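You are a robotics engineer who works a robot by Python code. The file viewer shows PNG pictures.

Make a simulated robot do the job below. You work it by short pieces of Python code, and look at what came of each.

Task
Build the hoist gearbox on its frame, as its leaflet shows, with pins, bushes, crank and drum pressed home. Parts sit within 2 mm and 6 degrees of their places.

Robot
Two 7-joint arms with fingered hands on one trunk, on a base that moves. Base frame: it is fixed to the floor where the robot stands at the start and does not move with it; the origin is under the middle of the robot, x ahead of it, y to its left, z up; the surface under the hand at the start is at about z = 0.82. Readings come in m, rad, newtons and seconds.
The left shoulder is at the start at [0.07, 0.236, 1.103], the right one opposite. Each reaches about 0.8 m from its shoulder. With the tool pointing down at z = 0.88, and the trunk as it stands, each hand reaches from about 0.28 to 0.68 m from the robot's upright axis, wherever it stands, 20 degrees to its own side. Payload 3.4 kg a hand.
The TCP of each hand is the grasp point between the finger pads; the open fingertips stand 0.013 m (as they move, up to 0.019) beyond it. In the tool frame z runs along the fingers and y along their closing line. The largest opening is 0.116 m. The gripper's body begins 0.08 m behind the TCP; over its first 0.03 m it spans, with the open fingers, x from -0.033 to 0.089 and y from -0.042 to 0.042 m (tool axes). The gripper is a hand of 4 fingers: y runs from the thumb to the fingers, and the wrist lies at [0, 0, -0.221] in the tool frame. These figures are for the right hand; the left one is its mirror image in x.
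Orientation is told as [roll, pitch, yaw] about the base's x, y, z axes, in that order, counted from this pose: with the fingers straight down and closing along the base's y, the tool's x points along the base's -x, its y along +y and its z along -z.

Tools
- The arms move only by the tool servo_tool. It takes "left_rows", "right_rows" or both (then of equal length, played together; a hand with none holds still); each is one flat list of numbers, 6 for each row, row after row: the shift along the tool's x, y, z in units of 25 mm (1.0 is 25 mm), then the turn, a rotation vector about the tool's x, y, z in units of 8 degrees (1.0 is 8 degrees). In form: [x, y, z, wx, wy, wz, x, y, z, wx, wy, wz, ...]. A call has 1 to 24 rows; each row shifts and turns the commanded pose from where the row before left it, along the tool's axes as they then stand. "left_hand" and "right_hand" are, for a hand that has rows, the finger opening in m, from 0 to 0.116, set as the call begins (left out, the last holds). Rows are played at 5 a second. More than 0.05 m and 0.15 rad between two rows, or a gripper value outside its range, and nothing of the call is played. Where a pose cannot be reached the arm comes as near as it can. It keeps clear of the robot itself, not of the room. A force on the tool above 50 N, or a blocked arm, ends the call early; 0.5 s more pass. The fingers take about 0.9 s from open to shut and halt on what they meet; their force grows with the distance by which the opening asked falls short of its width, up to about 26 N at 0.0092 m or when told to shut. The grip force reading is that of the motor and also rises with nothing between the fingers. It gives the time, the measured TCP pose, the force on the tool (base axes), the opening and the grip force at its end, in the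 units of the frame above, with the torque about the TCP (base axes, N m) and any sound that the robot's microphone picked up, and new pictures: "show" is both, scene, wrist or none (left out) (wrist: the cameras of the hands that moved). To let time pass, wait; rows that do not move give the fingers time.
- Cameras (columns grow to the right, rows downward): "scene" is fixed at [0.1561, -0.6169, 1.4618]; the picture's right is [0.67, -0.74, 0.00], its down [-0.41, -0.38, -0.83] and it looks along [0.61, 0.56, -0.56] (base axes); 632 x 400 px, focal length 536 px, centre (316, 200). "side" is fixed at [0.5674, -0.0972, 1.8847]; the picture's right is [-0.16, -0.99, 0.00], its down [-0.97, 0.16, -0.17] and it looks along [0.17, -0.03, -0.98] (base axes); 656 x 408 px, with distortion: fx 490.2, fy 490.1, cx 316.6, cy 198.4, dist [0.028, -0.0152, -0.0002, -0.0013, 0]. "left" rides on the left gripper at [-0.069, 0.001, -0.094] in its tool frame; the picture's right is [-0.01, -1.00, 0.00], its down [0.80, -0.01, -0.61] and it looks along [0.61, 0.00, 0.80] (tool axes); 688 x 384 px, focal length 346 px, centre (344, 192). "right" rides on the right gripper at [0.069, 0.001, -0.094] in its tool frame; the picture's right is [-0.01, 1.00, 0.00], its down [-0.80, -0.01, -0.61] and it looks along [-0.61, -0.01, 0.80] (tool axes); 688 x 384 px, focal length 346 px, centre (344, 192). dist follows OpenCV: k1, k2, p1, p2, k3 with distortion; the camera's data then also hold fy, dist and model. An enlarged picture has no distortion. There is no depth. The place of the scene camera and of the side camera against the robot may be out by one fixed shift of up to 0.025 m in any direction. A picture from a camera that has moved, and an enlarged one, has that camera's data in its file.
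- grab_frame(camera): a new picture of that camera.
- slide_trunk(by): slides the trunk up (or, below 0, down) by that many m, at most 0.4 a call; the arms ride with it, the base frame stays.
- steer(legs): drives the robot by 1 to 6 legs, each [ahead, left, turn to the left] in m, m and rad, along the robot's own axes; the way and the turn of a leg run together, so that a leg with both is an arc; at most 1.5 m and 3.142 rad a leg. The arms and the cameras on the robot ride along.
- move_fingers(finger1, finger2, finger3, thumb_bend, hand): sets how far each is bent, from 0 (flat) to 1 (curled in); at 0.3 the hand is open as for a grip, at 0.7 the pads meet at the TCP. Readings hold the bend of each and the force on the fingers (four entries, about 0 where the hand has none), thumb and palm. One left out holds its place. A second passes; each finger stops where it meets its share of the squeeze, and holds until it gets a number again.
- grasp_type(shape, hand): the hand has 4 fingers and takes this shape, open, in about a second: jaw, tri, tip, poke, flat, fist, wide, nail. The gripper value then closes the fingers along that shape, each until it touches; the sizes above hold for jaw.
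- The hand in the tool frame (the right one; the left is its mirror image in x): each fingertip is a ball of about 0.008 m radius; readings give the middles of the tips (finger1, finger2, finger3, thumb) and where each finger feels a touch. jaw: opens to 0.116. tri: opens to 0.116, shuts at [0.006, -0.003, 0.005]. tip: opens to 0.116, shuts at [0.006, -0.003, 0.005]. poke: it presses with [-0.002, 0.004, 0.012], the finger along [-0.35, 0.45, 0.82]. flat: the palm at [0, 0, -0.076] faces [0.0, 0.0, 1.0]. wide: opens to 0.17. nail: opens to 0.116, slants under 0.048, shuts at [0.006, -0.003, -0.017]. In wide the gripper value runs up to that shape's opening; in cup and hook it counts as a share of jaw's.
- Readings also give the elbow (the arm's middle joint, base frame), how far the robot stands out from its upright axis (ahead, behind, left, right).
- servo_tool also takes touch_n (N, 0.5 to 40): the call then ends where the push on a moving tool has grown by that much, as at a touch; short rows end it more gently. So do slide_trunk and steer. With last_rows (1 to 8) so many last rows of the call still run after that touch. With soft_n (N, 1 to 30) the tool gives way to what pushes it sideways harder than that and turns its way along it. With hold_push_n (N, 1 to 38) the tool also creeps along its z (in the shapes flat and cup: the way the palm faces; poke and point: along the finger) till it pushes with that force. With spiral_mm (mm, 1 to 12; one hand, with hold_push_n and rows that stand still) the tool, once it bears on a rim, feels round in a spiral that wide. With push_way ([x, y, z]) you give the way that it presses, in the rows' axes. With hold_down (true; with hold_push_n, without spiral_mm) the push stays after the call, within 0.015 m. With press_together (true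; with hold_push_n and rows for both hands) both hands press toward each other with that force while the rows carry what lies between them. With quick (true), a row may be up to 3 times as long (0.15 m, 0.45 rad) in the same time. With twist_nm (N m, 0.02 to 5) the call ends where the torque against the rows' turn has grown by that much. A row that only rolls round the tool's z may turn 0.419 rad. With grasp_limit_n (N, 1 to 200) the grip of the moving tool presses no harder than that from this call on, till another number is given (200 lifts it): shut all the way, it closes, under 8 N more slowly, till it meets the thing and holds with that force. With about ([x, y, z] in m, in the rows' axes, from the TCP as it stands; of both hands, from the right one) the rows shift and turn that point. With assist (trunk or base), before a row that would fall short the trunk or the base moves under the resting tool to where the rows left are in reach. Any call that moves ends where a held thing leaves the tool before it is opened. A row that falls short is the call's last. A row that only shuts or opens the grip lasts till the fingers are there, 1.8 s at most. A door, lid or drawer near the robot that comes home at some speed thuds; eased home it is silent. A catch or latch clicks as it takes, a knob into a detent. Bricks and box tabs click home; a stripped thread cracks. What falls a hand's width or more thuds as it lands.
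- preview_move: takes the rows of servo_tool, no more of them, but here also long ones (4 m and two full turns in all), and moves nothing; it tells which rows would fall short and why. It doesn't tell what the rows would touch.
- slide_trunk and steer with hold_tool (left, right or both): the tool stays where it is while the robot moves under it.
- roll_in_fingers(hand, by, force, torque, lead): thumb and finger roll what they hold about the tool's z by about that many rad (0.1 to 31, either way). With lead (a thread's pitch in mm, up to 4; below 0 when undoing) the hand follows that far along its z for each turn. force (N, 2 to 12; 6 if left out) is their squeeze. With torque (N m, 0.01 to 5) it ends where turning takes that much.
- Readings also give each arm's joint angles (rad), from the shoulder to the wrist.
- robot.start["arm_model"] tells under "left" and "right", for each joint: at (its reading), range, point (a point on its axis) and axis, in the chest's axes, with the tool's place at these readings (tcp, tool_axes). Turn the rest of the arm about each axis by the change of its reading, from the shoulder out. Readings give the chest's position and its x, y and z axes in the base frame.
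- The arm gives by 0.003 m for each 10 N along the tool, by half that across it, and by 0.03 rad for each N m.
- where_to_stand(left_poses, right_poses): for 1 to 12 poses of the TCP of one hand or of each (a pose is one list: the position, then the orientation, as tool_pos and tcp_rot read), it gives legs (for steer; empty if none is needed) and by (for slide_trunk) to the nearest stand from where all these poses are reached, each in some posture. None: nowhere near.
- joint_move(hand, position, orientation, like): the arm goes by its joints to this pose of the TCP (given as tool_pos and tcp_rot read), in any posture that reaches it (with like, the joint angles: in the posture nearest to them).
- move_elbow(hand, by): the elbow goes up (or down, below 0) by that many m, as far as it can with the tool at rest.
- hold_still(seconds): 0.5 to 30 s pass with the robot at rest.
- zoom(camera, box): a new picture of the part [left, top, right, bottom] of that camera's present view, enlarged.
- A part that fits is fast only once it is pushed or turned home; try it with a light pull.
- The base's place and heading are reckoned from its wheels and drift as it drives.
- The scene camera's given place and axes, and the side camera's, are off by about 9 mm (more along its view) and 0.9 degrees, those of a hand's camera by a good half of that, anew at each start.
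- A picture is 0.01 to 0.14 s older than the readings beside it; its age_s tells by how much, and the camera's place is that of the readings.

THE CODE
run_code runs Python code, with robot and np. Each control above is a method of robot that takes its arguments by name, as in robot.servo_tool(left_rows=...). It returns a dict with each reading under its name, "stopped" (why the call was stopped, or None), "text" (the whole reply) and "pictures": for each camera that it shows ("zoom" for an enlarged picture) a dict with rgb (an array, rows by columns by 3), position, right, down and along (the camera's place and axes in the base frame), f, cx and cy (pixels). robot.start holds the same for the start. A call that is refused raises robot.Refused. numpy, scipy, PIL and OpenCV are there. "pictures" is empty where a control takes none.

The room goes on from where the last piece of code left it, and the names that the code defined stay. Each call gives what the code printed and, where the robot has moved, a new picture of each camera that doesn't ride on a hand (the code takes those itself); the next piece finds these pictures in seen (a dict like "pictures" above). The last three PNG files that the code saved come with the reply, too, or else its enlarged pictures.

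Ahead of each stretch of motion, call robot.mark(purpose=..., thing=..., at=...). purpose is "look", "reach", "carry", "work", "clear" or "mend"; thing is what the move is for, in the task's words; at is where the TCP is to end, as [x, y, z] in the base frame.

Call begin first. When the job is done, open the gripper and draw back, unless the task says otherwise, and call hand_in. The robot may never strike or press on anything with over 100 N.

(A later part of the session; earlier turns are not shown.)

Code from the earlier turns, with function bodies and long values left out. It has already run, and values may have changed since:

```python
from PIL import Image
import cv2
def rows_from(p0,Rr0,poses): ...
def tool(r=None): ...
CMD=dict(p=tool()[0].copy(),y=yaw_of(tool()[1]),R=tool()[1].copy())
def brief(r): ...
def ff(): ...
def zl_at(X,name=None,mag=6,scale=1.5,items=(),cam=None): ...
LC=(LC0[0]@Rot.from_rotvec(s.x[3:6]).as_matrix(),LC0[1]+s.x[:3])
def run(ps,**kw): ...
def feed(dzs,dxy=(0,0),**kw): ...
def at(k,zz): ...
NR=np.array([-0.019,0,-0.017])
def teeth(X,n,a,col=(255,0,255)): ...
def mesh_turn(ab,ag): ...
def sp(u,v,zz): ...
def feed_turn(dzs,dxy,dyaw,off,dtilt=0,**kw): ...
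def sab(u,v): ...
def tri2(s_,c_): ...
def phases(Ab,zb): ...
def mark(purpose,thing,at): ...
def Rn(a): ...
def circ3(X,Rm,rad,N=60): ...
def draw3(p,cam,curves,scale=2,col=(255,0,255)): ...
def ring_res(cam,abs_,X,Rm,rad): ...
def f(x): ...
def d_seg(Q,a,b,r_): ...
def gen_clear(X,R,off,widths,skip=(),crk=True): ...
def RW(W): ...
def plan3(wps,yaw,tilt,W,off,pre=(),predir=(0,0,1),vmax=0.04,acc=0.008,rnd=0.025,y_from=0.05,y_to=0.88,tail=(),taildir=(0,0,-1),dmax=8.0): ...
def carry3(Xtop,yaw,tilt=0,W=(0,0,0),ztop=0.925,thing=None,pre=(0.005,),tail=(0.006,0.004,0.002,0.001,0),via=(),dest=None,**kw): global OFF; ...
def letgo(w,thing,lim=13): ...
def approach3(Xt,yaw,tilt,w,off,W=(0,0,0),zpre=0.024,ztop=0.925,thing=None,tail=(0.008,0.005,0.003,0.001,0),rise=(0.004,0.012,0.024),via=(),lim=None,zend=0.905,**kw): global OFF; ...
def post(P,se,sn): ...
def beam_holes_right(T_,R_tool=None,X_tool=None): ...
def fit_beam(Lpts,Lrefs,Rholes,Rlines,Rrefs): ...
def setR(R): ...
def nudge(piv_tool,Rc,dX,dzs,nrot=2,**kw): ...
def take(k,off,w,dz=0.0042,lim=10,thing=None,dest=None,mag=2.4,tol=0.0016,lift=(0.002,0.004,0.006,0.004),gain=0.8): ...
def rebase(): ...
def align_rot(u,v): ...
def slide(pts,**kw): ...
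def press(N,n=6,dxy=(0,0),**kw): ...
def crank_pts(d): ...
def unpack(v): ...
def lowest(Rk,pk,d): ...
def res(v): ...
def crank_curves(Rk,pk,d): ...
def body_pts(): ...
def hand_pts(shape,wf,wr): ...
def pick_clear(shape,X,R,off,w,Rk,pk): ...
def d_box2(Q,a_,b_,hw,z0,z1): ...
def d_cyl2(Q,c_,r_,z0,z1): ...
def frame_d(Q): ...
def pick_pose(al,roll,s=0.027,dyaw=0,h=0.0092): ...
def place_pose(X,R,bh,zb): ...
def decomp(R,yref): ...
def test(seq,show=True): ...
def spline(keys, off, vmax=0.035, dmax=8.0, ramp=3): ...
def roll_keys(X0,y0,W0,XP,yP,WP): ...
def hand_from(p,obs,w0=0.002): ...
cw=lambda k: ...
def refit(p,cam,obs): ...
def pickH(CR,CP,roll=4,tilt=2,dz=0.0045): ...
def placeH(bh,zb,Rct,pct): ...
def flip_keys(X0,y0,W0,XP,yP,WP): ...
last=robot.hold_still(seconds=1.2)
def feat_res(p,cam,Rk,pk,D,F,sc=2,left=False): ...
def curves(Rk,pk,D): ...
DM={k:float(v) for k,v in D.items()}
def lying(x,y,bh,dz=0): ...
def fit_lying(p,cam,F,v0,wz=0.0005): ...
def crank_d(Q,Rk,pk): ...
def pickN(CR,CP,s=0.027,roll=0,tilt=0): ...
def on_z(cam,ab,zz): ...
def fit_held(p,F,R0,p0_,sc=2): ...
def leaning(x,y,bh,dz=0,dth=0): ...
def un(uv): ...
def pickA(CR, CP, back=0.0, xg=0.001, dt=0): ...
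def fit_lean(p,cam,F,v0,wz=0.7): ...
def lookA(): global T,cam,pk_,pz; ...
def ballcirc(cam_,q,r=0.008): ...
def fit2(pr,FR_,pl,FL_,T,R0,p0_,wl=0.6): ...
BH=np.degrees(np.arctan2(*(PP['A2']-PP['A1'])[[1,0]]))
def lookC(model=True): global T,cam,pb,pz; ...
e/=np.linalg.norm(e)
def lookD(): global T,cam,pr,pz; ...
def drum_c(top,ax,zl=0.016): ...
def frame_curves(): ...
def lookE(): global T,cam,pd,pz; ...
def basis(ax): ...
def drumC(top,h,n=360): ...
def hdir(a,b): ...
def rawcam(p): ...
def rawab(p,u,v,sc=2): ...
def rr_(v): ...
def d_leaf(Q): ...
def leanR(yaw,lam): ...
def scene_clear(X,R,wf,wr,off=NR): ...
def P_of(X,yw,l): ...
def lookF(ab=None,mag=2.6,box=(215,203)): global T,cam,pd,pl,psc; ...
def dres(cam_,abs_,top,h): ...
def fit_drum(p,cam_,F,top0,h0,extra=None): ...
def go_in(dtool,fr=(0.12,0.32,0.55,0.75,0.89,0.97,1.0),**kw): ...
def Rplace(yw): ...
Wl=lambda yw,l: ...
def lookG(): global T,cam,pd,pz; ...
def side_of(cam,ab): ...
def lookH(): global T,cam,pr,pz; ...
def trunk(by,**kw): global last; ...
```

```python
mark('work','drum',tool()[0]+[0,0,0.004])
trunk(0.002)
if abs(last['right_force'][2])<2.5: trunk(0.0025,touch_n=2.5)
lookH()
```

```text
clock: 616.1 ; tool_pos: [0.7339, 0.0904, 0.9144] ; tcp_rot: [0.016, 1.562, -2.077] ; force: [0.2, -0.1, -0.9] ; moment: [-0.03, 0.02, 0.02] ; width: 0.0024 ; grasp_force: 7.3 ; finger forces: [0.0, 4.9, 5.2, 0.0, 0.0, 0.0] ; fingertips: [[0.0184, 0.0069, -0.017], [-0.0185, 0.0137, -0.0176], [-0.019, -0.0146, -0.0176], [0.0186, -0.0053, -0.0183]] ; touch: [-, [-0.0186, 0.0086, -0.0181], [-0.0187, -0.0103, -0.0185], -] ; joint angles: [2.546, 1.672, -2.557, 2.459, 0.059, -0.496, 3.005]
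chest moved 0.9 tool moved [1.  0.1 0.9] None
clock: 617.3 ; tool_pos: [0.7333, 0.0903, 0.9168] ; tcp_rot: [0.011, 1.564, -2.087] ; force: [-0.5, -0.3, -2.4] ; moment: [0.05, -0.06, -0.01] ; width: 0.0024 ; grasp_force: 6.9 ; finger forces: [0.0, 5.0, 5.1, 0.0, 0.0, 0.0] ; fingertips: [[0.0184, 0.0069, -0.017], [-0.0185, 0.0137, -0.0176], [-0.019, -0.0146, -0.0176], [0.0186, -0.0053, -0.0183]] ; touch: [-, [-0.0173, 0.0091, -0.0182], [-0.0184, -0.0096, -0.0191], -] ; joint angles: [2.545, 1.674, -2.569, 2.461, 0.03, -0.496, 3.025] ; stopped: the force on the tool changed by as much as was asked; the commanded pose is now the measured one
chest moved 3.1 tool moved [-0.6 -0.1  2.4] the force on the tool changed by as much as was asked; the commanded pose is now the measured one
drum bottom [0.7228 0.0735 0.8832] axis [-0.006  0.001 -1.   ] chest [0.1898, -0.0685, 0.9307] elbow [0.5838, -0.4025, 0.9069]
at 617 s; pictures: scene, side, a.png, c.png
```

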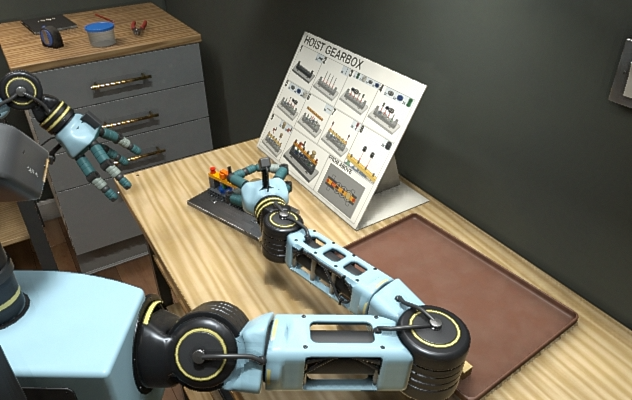

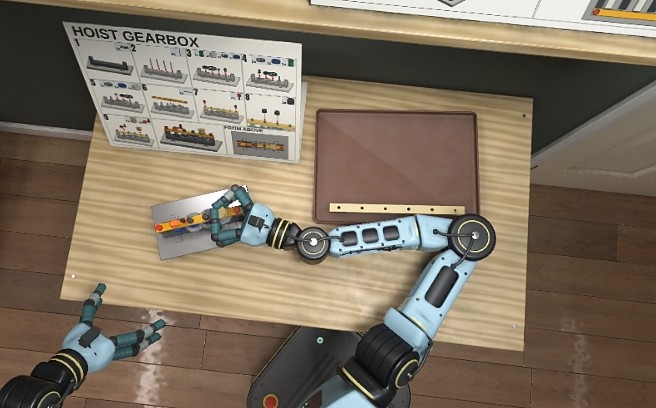

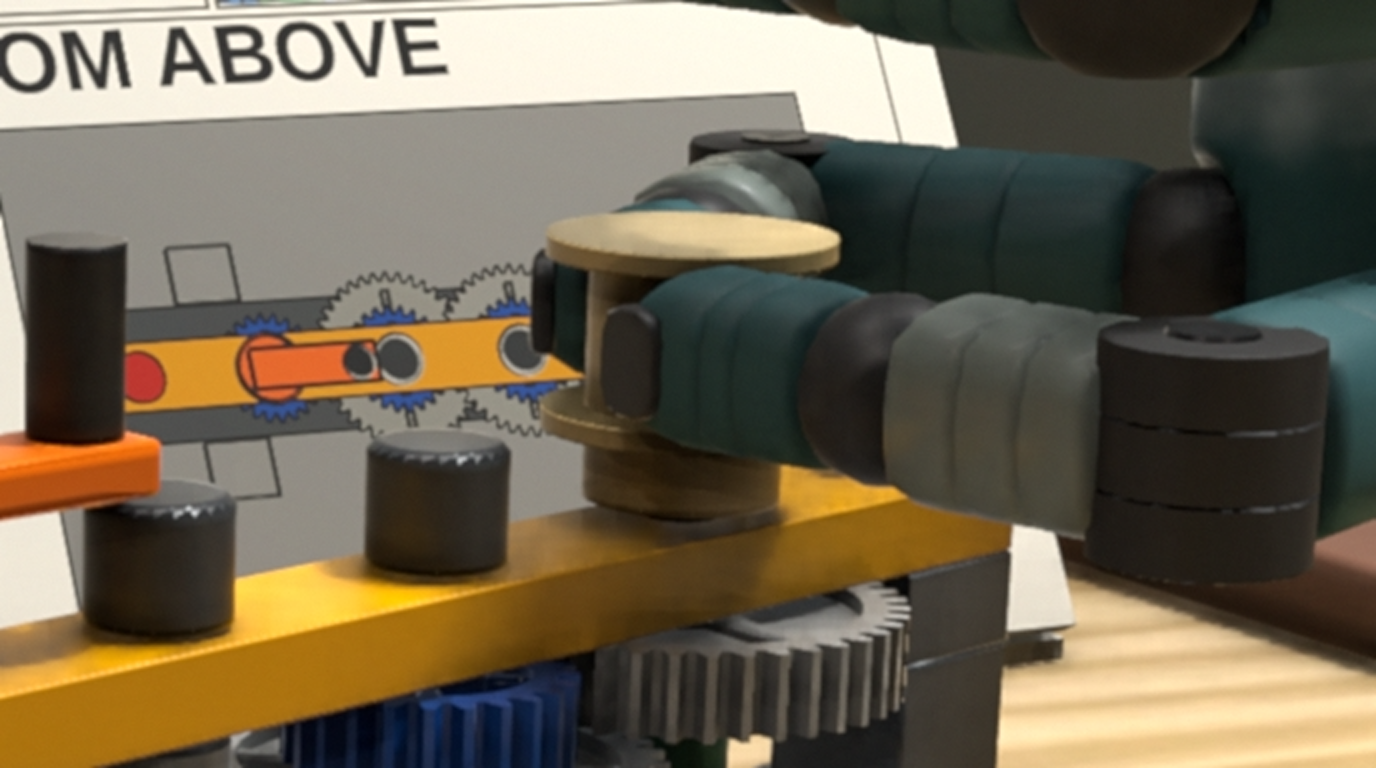

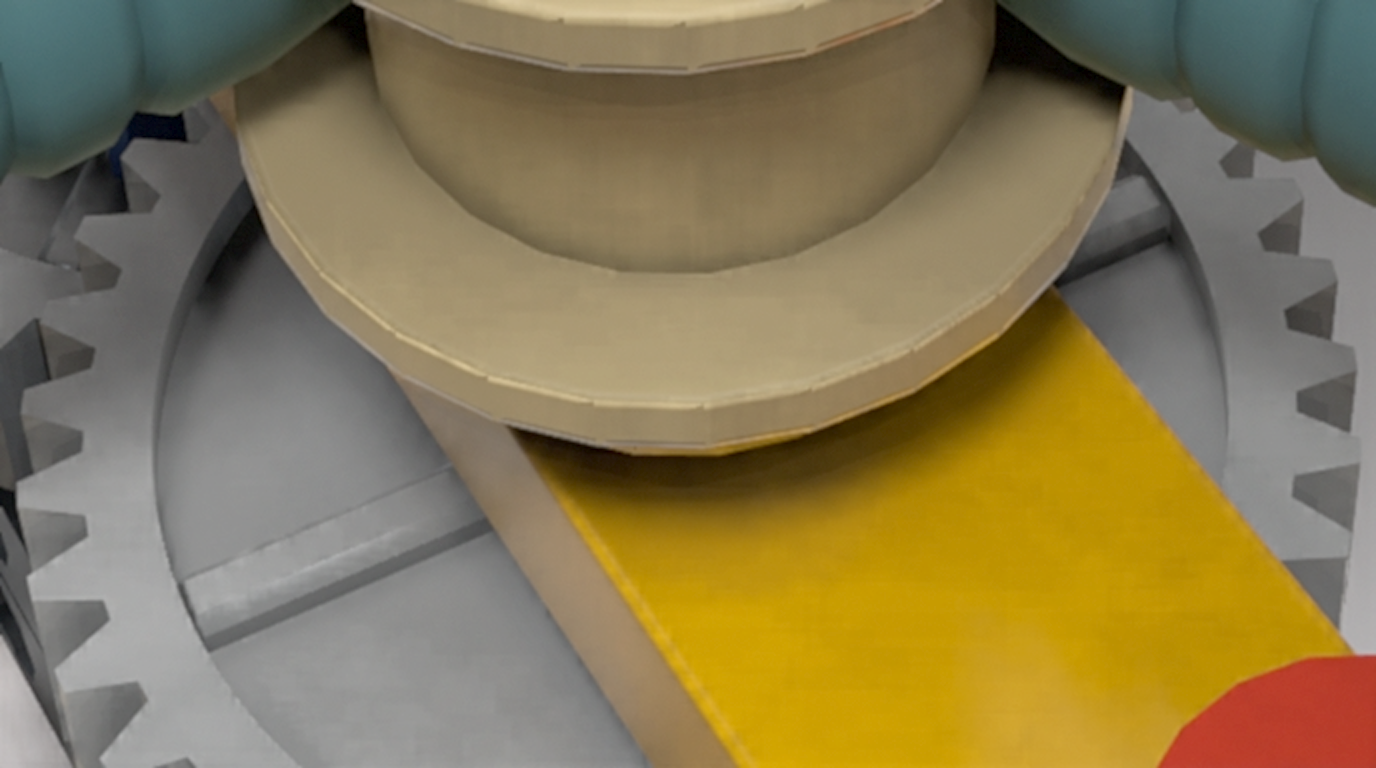

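```python
trunk(-0.0024,touch_n=6)
print(scene_clear(tool()[0]+tool()[1]@NR,tool()[1],0.04,0.04))
mark('clear','drum',tool()[0]+[0,0,0.06])
last=robot.servo_tool(right_rows=[0.0]*18,right_hand=0.04); brief(last)
lookH()
```

```text
clock: 618.0 ; tool_pos: [0.7342, 0.0892, 0.9152] ; tcp_rot: [0.09, 1.563, -2.007] ; force: [-0.5, 1.1, 0.2] ; moment: [0.03, 0.0, -0.01] ; width: 0.0024 ; grasp_force: 6.8 ; finger forces: [0.0, 4.8, 5.1, 0.0, 0.1, 0.0] ; fingertips: [[0.0184, 0.0069, -0.017], [-0.0185, 0.0137, -0.0176], [-0.019, -0.0146, -0.0176], [0.0186, -0.0053, -0.0183]] ; touch: [-, [-0.0185, 0.0094, -0.0175], [-0.0192, -0.01, -0.0188], -] ; joint angles: [2.546, 1.676, -2.576, 2.459, 0.024, -0.492, 3.025]
chest moved 0.0 tool moved [ 0.9 -1.1 -1.6] None
{'floor': 46.9, 'rack': 66.5, 'leaf': 95.3, 'rim': 39.4, 'frame': 11.8}
clock: 619.4 ; tool_pos: [0.7339, 0.0902, 0.9152] ; tcp_rot: [0.074, 1.56, -2.02] ; force: [0.5, 0.3, -0.4] ; mean force: [0.09, 0.19, 0.54] ; moment: [0.0, -0.05, 0.03] ; width: 0.0403 ; grasp_force: 0.1 ; finger forces: [0.0, 0.1, 0.1, 0.0, 0.1, 0.0] ; fingertips: [[0.0189, 0.0263, -0.0156], [-0.0192, 0.0279, -0.0142], [-0.0191, -0.0264, -0.0164], [0.0189, -0.0261, -0.0153]] ; joint angles: [2.546, 1.677, -2.578, 2.459, 0.024, -0.492, 3.025] ; right joints allow a turn about the tool's z of: [0.0, -6.109]
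drum bottom [0.7234 0.0732 0.8817] axis [-0.007 -0.003 -1.   ] chest [0.1895, -0.0685, 0.9307] elbow [0.58, -0.4049, 0.9059]
at 619 s; pictures: scene, side, a.png, c.png
```

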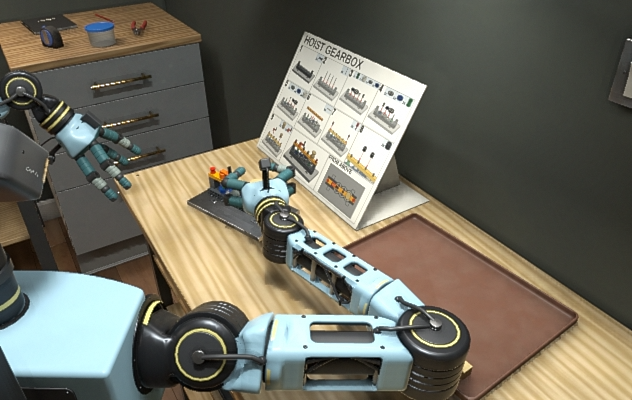

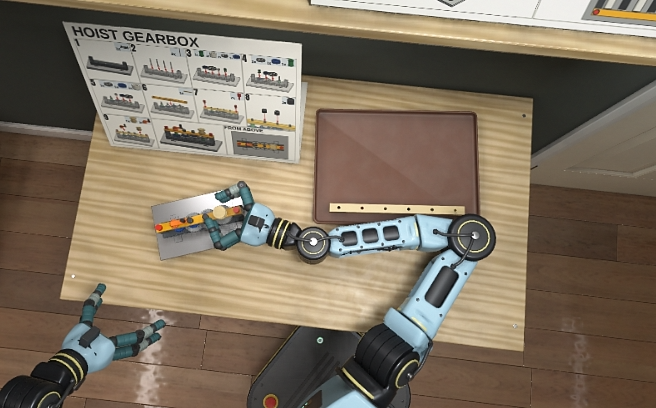

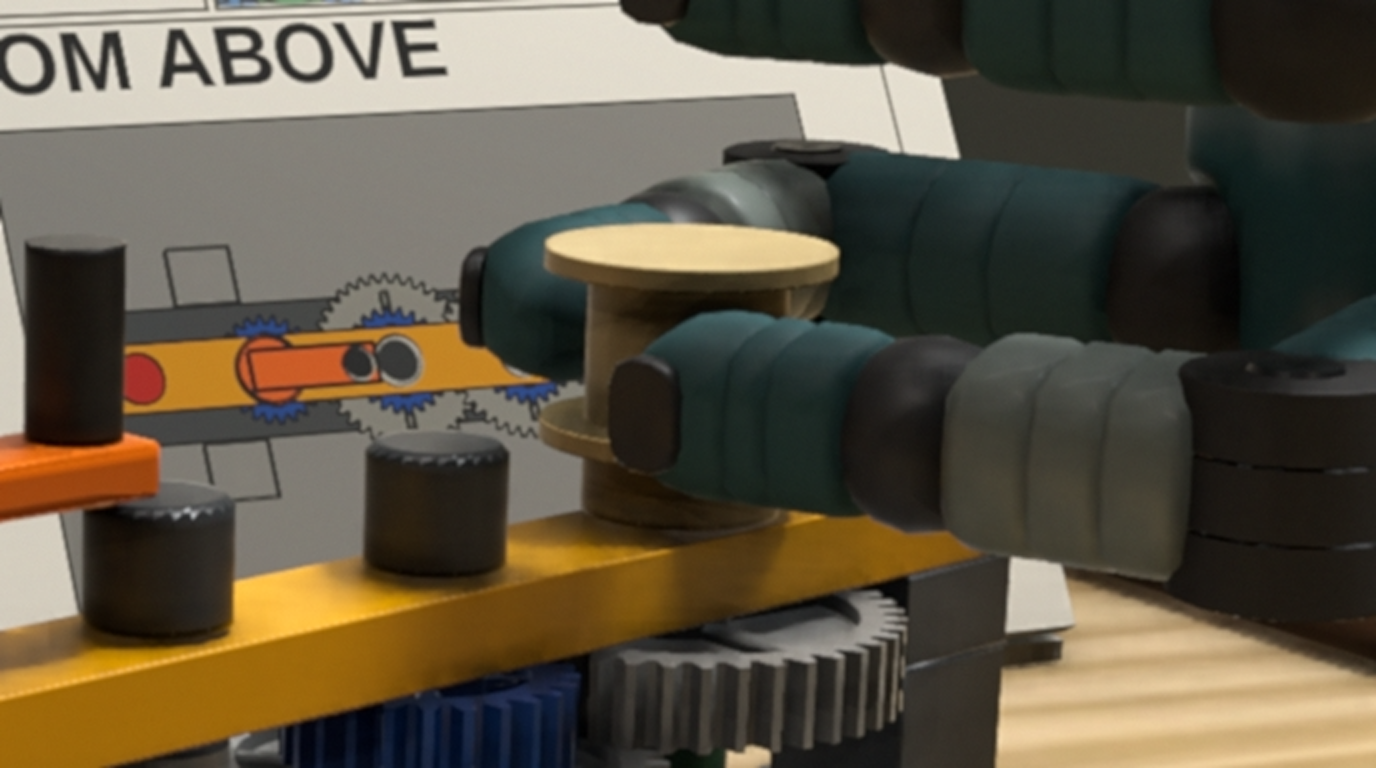

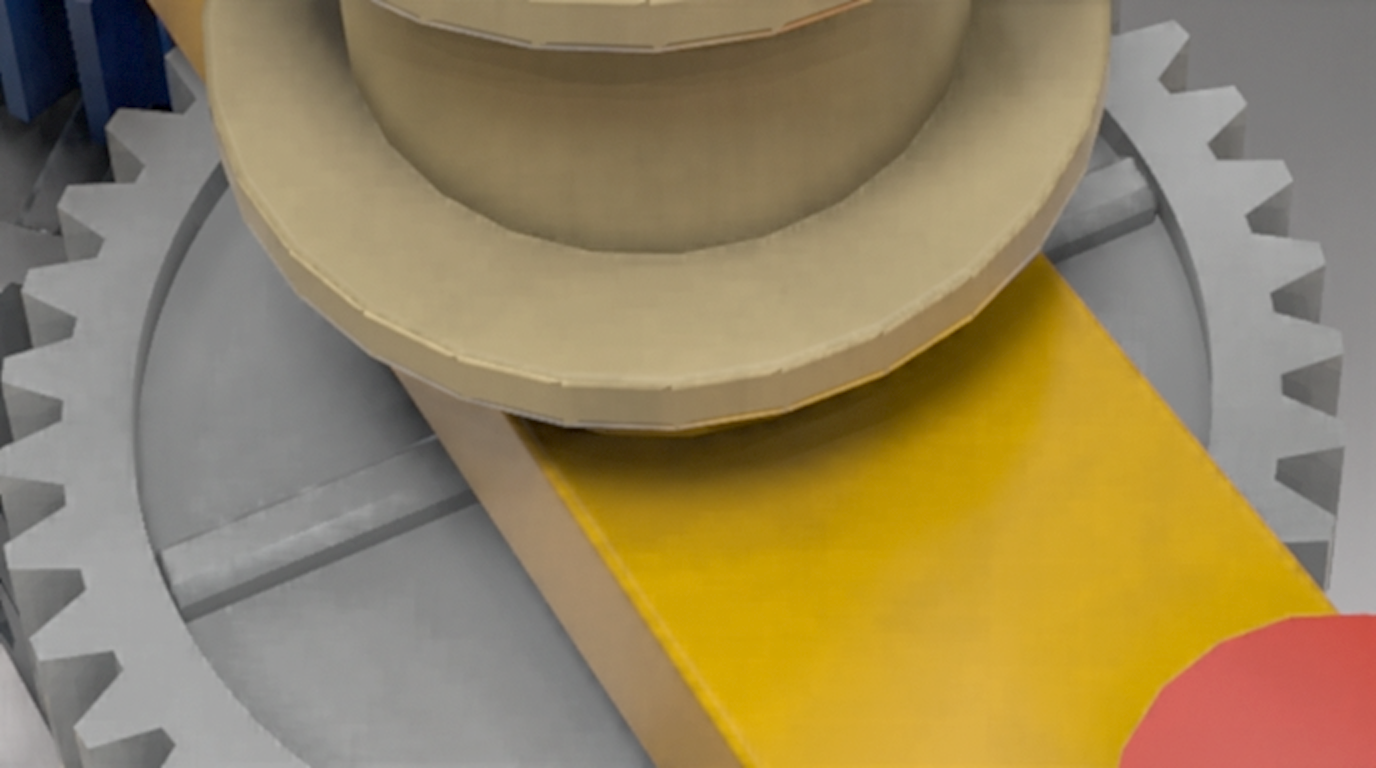

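```python
mark('clear','drum',tool()[0]+[0,0,0.13])
trunk(0.13,touch_n=6); print(last['chest position'],last['right_elbow'],last['left_tool_pos'])
zl_at(at('A2',0.872)-e*0.012,'a.png',3.2,2,[])
p_=robot.zoom(camera='scene',box=[180,150,310,240])['pictures']['zoom']; Image.fromarray(cv2.resize(p_['rgb'],None,fx=2,fy=2,interpolation=cv2.INTER_CUBIC)).save('b.png')
```

```text
clock: 628.0 ; tool_pos: [0.7323, 0.089, 1.045] ; tcp_rot: [0.069, 1.563, -2.028] ; force: [0.2, 1.1, -0.1] ; moment: [0.01, 0.05, -0.04] ; width: 0.0403 ; grasp_force: 0.1 ; finger forces: [0.0, 0.0, 0.1, 0.0, 0.0, 0.0] ; fingertips: [[0.0189, 0.0263, -0.0156], [-0.0192, 0.0279, -0.0142], [-0.0191, -0.0264, -0.0164], [0.0189, -0.0261, -0.0153]] ; joint angles: [2.55, 1.677, -2.56, 2.464, 0.063, -0.497, 2.998]
chest moved 124.7 tool moved [ -1.6  -1.2 129.8] None
[0.1894, -0.0697, 1.0554] [0.5796, -0.4037, 1.029] [0.5563, 0.265, 0.9307]
at 628 s; pictures: scene, side, a.png, b.png
```

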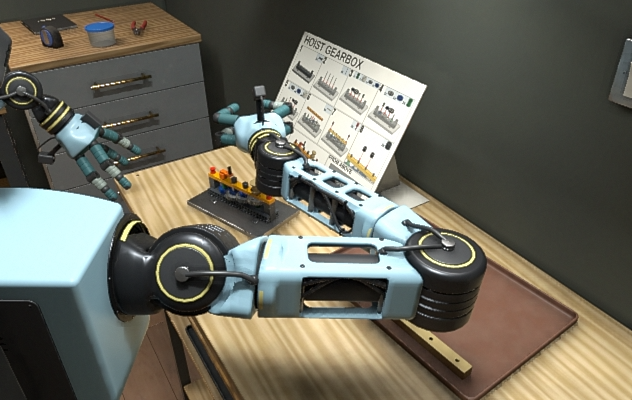

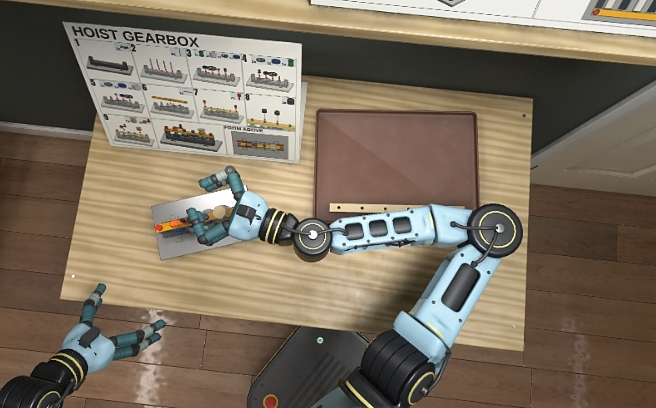

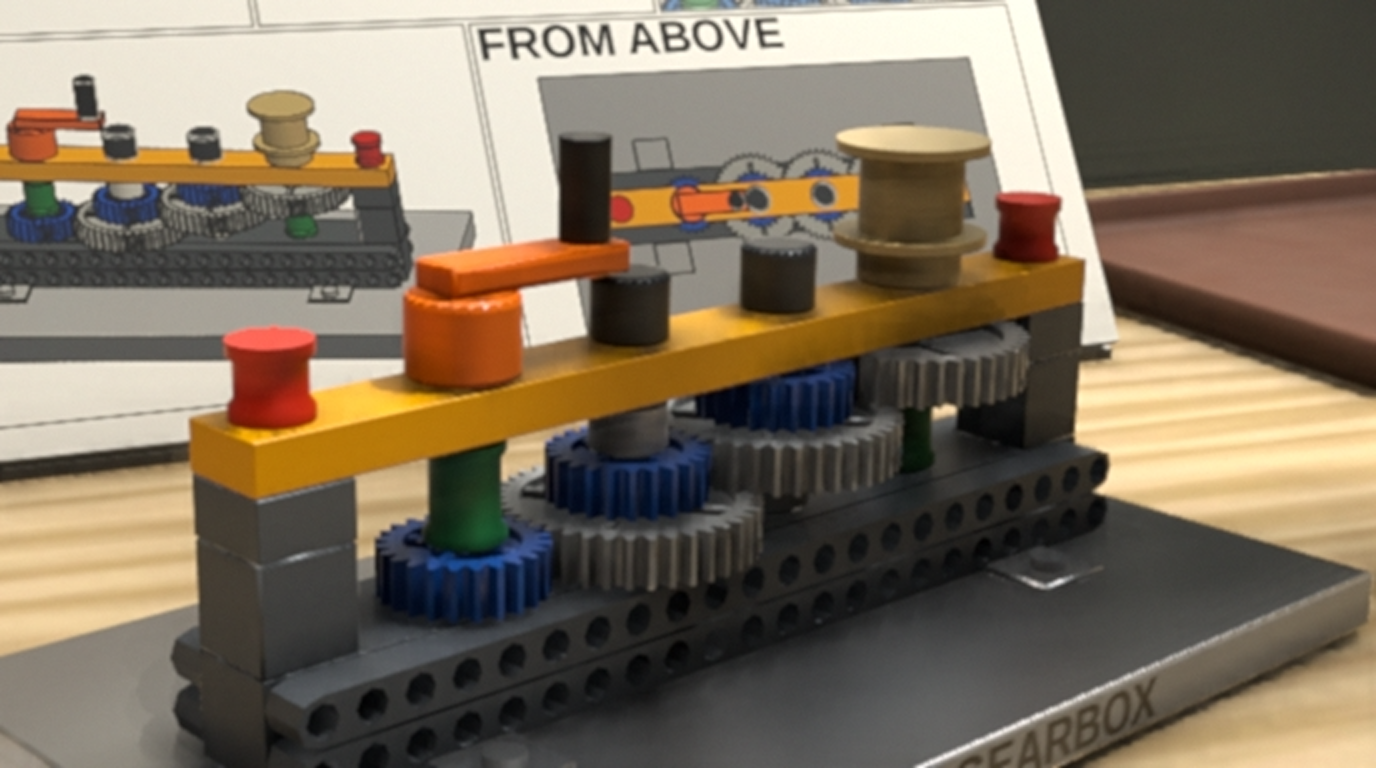

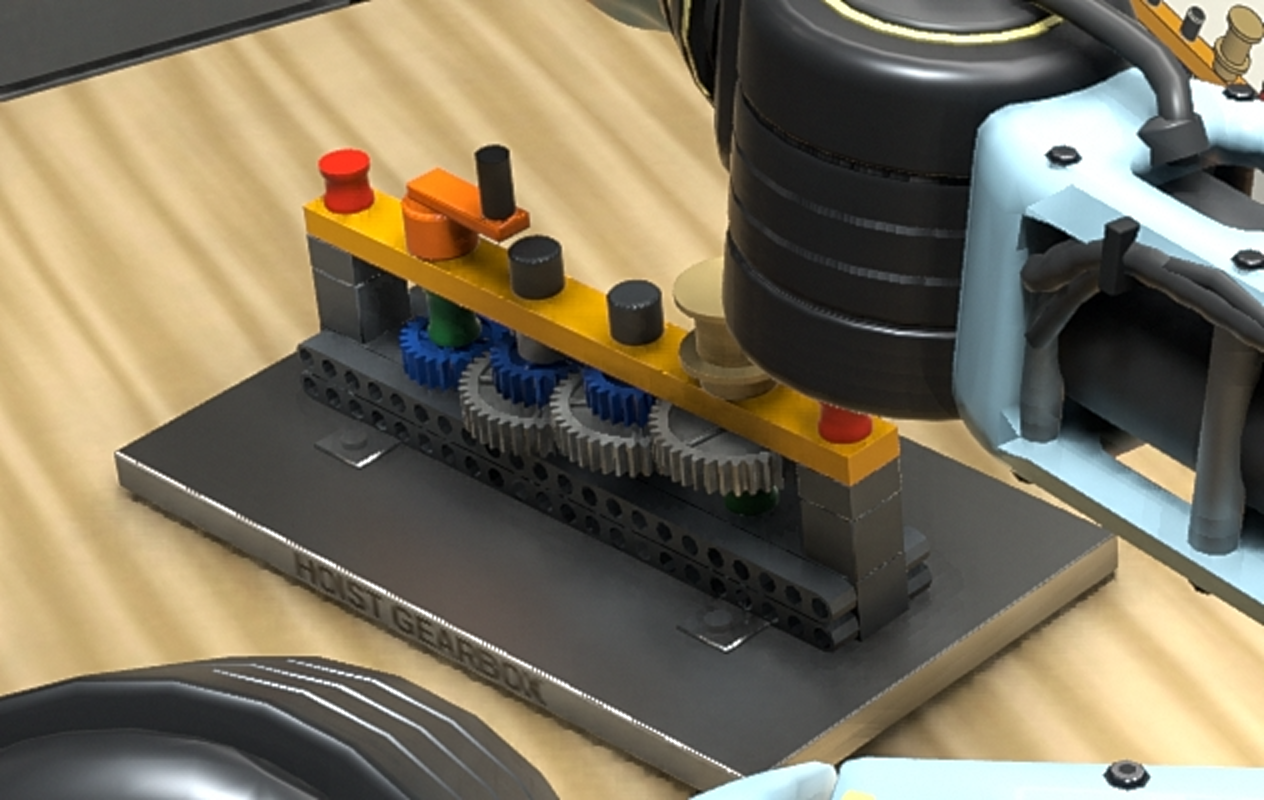

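```python
pss=robot.zoom(camera='side',box=[145,190,255,258])['pictures']['zoom']; Image.fromarray(cv2.resize(pss['rgb'],None,fx=2,fy=2,interpolation=cv2.INTER_CUBIC)).save('c.png')
Rk=RW([0,0,np.radians(BH)])
def model_all(z=0.8815):
    cv=curves(Rk,at('A1',z),DM)+drumC(at('A4',z+0.024),np.array([0,0,-1.]),50)[:5]
    for k in ('A2','A3'): cv+=[circ3(at(k,z),np.eye(3),0.0062,30),circ3(at(k,z+0.0102),np.eye(3),0.0062,30)]
    for k in ('P1','P2'): cv+=[circ3(at(k,0.8808),np.eye(3),0.006,30),circ3(at(k,0.892),np.eye(3),0.006,30)]
    return cv
p1=zl_at(at('A1',0.89)-e*0.004,'a.png',6,2,[]); Image.fromarray(draw3(p1,LC,model_all(),2)[::-1,::-1]).save('a.png')
p2=zl_at(at('A4',0.888)+e*0.006,'b.png',6,2,[]); Image.fromarray(draw3(p2,LC,model_all(),2)[::-1,::-1]).save('b.png')
```

```text
at 628 s; pictures: c.png, a.png, b.png
```

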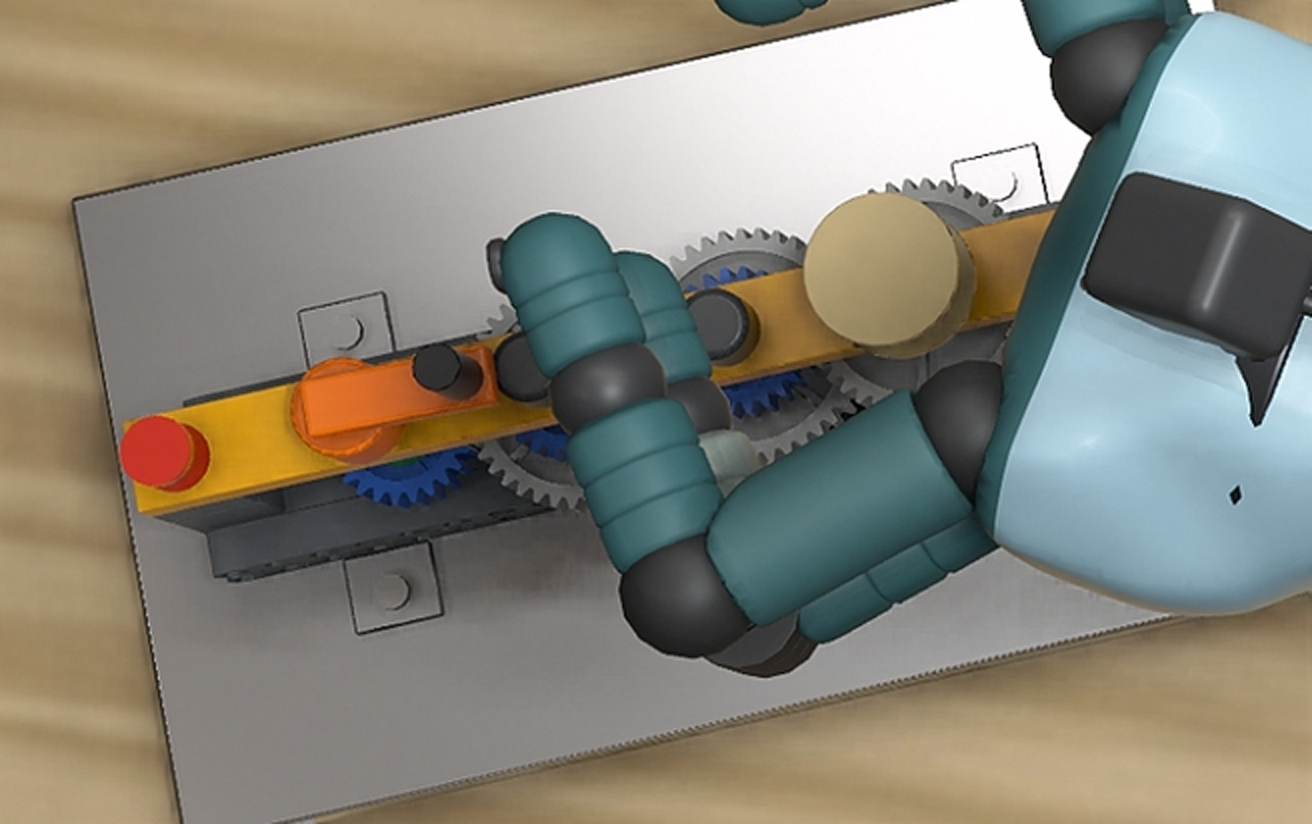

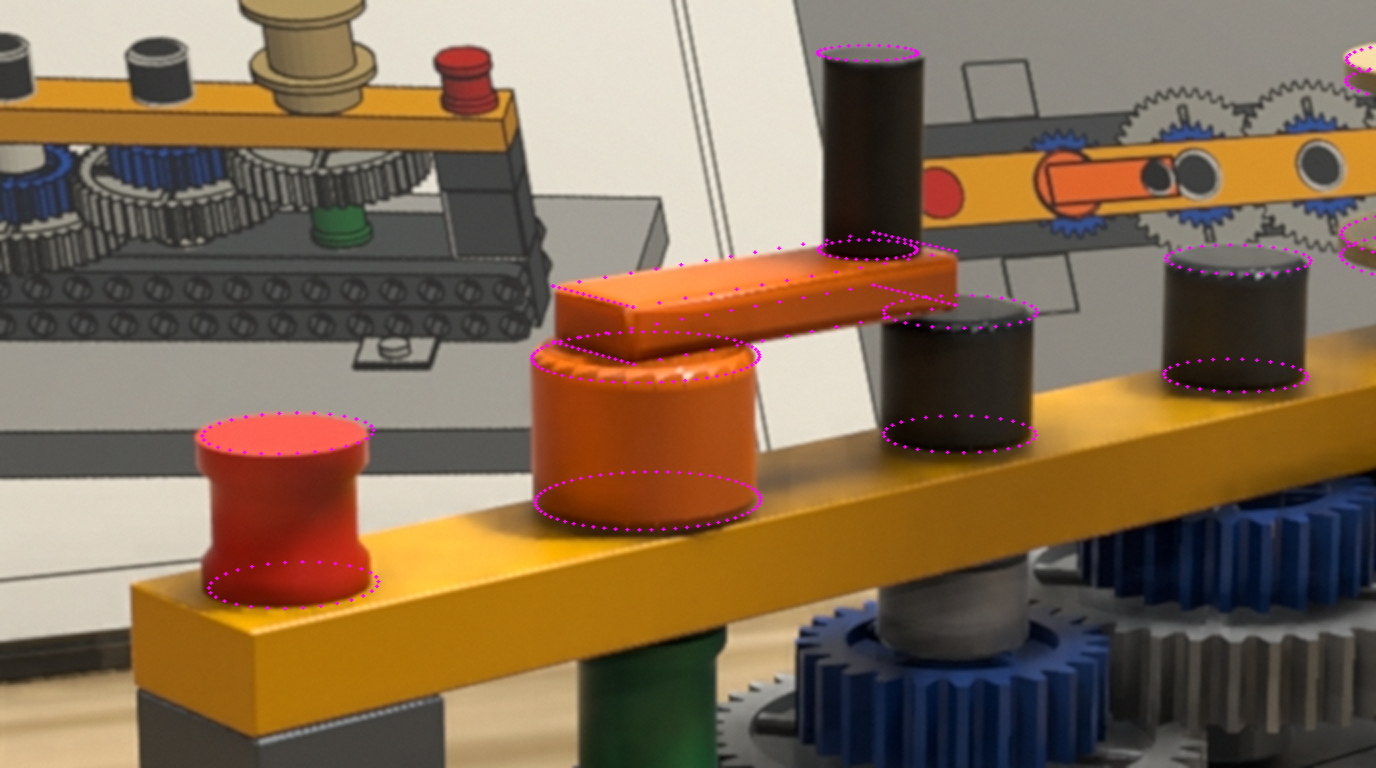

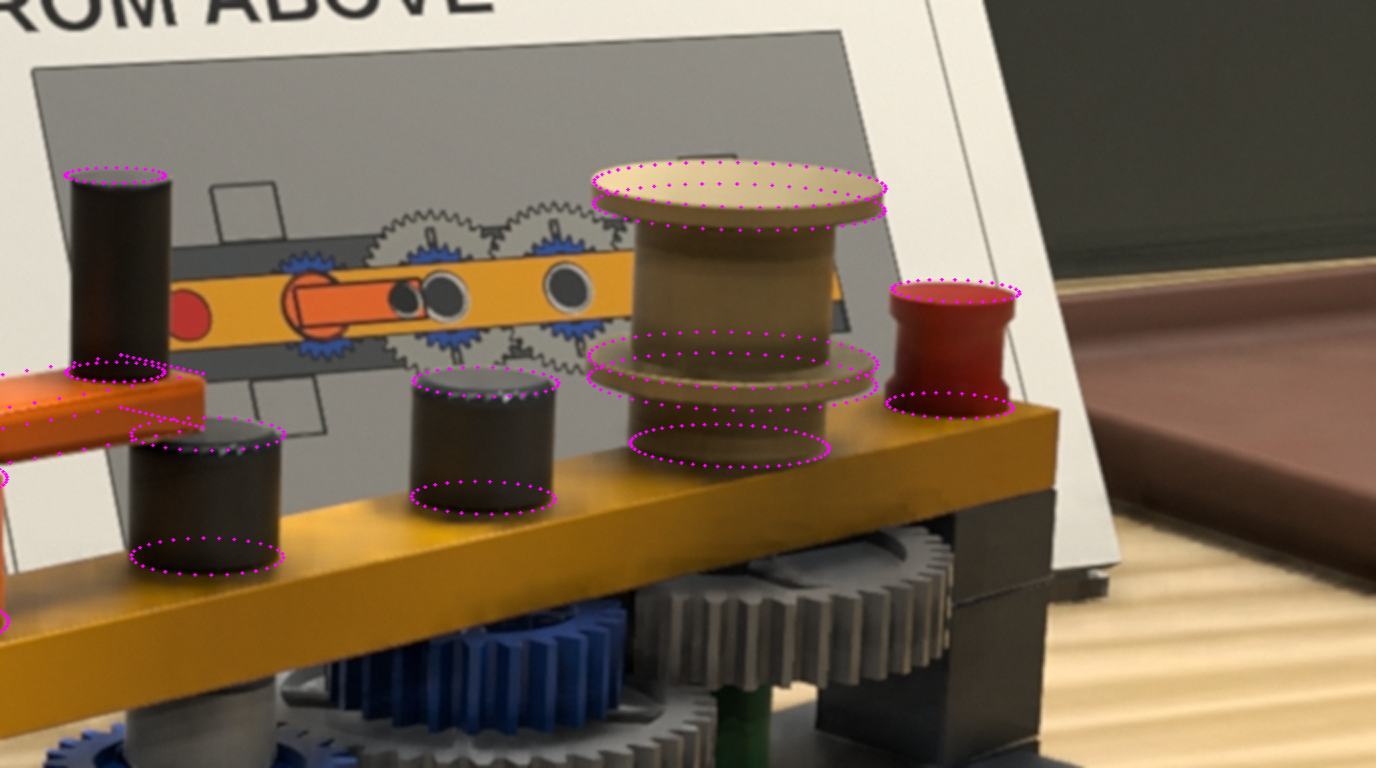

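```python
T=tool(); CMD['p'],CMD['R']=T[0].copy(),T[1].copy(); y0,W0=decomp(T[1],-120); CMD['y'],CMD['W']=y0,W0
X0=T[0]+T[1]@NR; Xe=np.array([0.715,-0.03,1.03]); Re=leanR(-118,52); ye,We=decomp(Re,-118)
seq=spline([(X0,y0,W0),((X0+Xe)/2+[0,0.008,0.006],(y0+ye)/2,W0*0.42+We*0.58),(Xe,ye,We)],NR,dmax=6)
print(len(seq),[scene_clear(q+R@NR,R,0.09,0.09) for q,R,_,_ in seq[::3]+seq[-1:]])
t_=robot.preview_move(right_rows=rows_from(CMD['p'],CMD['R'],[(q,R) for q,R,_,_ in seq]))['text'].split('\n')[0]; print(t_)
if 'every row' in t_:
    mark('clear','gearbox',seq[-1][0]); run(seq,hand=0.1); print(last['chest position'],last['right_elbow'])
    zl_at(at('A2',0.872)-e*0.012,'a.png',3.2,2,[])
    pss=robot.zoom(camera='side',box=[145,185,265,260])['pictures']['zoom']; Image.fromarray(cv2.resize(pss['rgb'],None,fx=2,fy=2,interpolation=cv2.INTER_CUBIC)).save('c.png')
```

```text
9 [{'floor': 184.6, 'rack': 182.3, 'leaf': 152.9, 'rim': 172.7, 'frame': 118.6}, {'floor': 205.0, 'rack': 225.6, 'leaf': 154.4, 'rim': 217.3, 'frame': 137.1}, {'floor': 203.6, 'rack': 221.2, 'leaf': 147.5, 'rim': 208.5, 'frame': 140.9}, {'floor': 200.7, 'rack': 211.6, 'leaf': 142.6, 'rim': 198.3, 'frame': 143.5}]
every row is in reach
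clock: 630.3 ; tool_pos: [0.7282, -0.0067, 1.0339] ; tcp_rot: [-0.001, 0.906, -2.056] ; force: [0.3, -0.2, -0.7] ; moment: [0.01, 0.0, 0.01] ; width: 0.0999 ; grasp_force: 0.0 ; finger forces: [0.0, 0.0, 0.0, 0.0, 0.0, 0.0] ; fingertips: [[0.0189, 0.0584, 0.0039], [-0.019, 0.0577, 0.0057], [-0.0194, -0.0578, 0.0049], [0.0195, -0.058, 0.0049]] ; joint angles: [2.457, 1.768, -1.939, 2.342, 1.58, -1.164, 1.852] ; right joints allow a turn about the tool's z of: [1.047, -4.712]
meas-cmd [ 1.4  1.1 -0.6] [-1.  1.  4.]
[0.1893, -0.069, 1.0572] [0.5649, -0.4187, 1.0305]
at 630 s; pictures: scene, side, a.png, c.png
```

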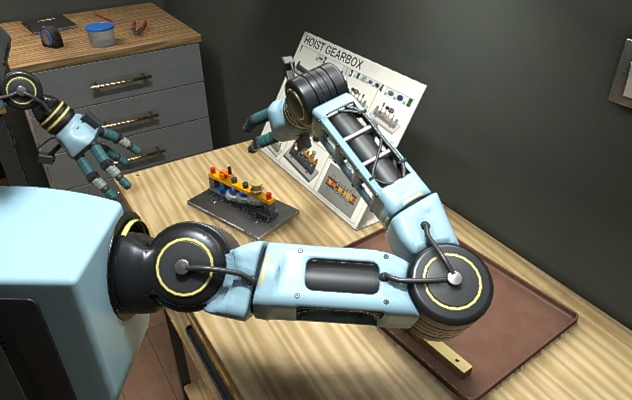

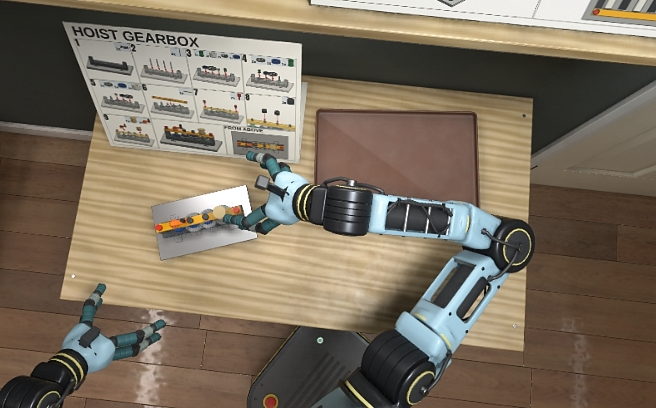

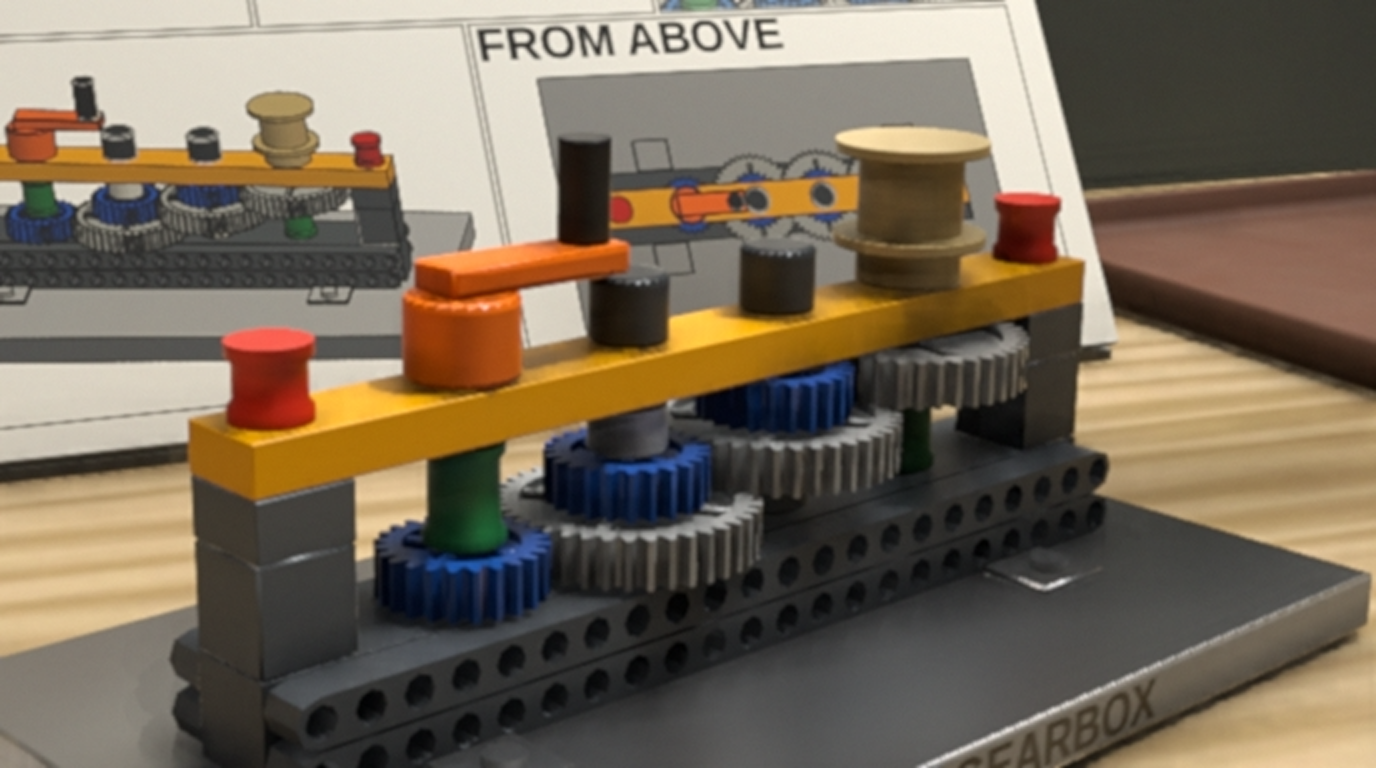

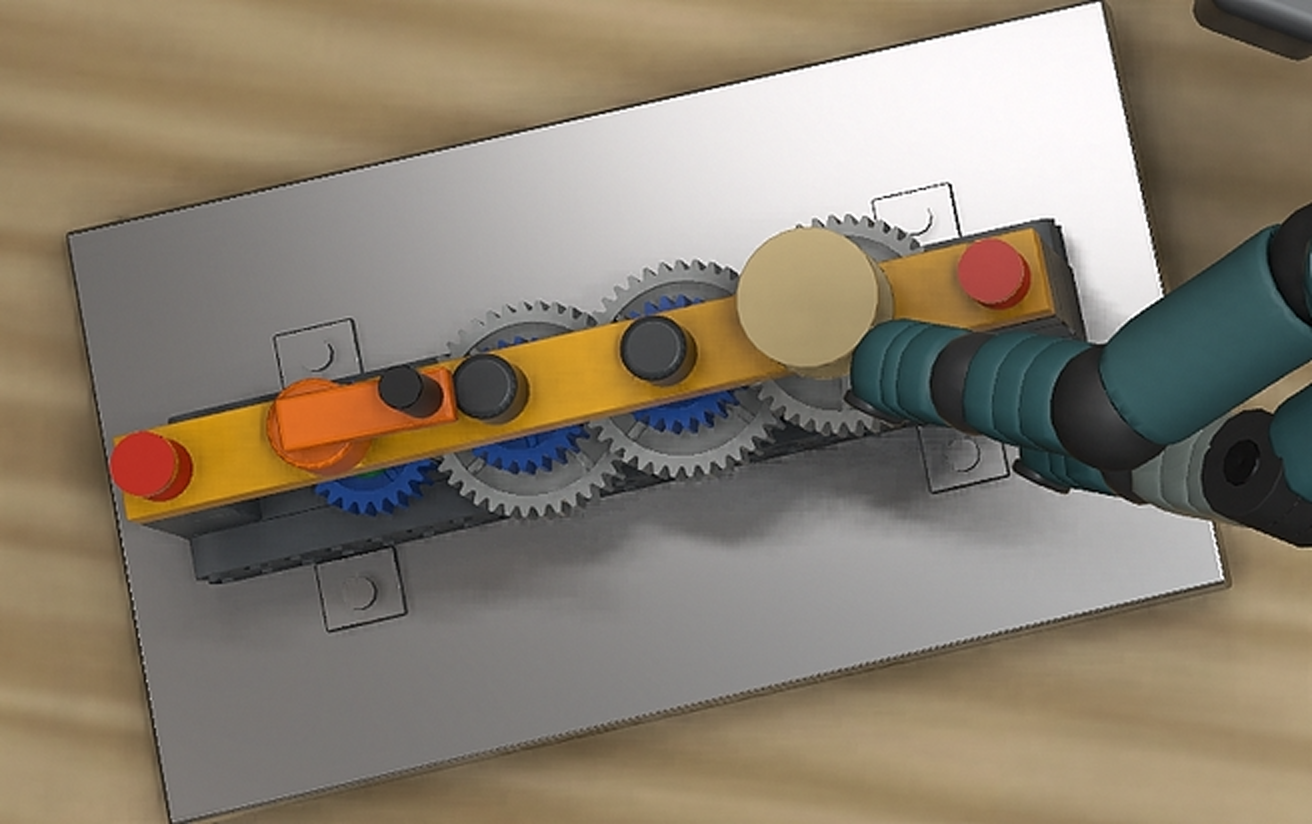

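Request:
hand_in()

```text
Handed in.
```

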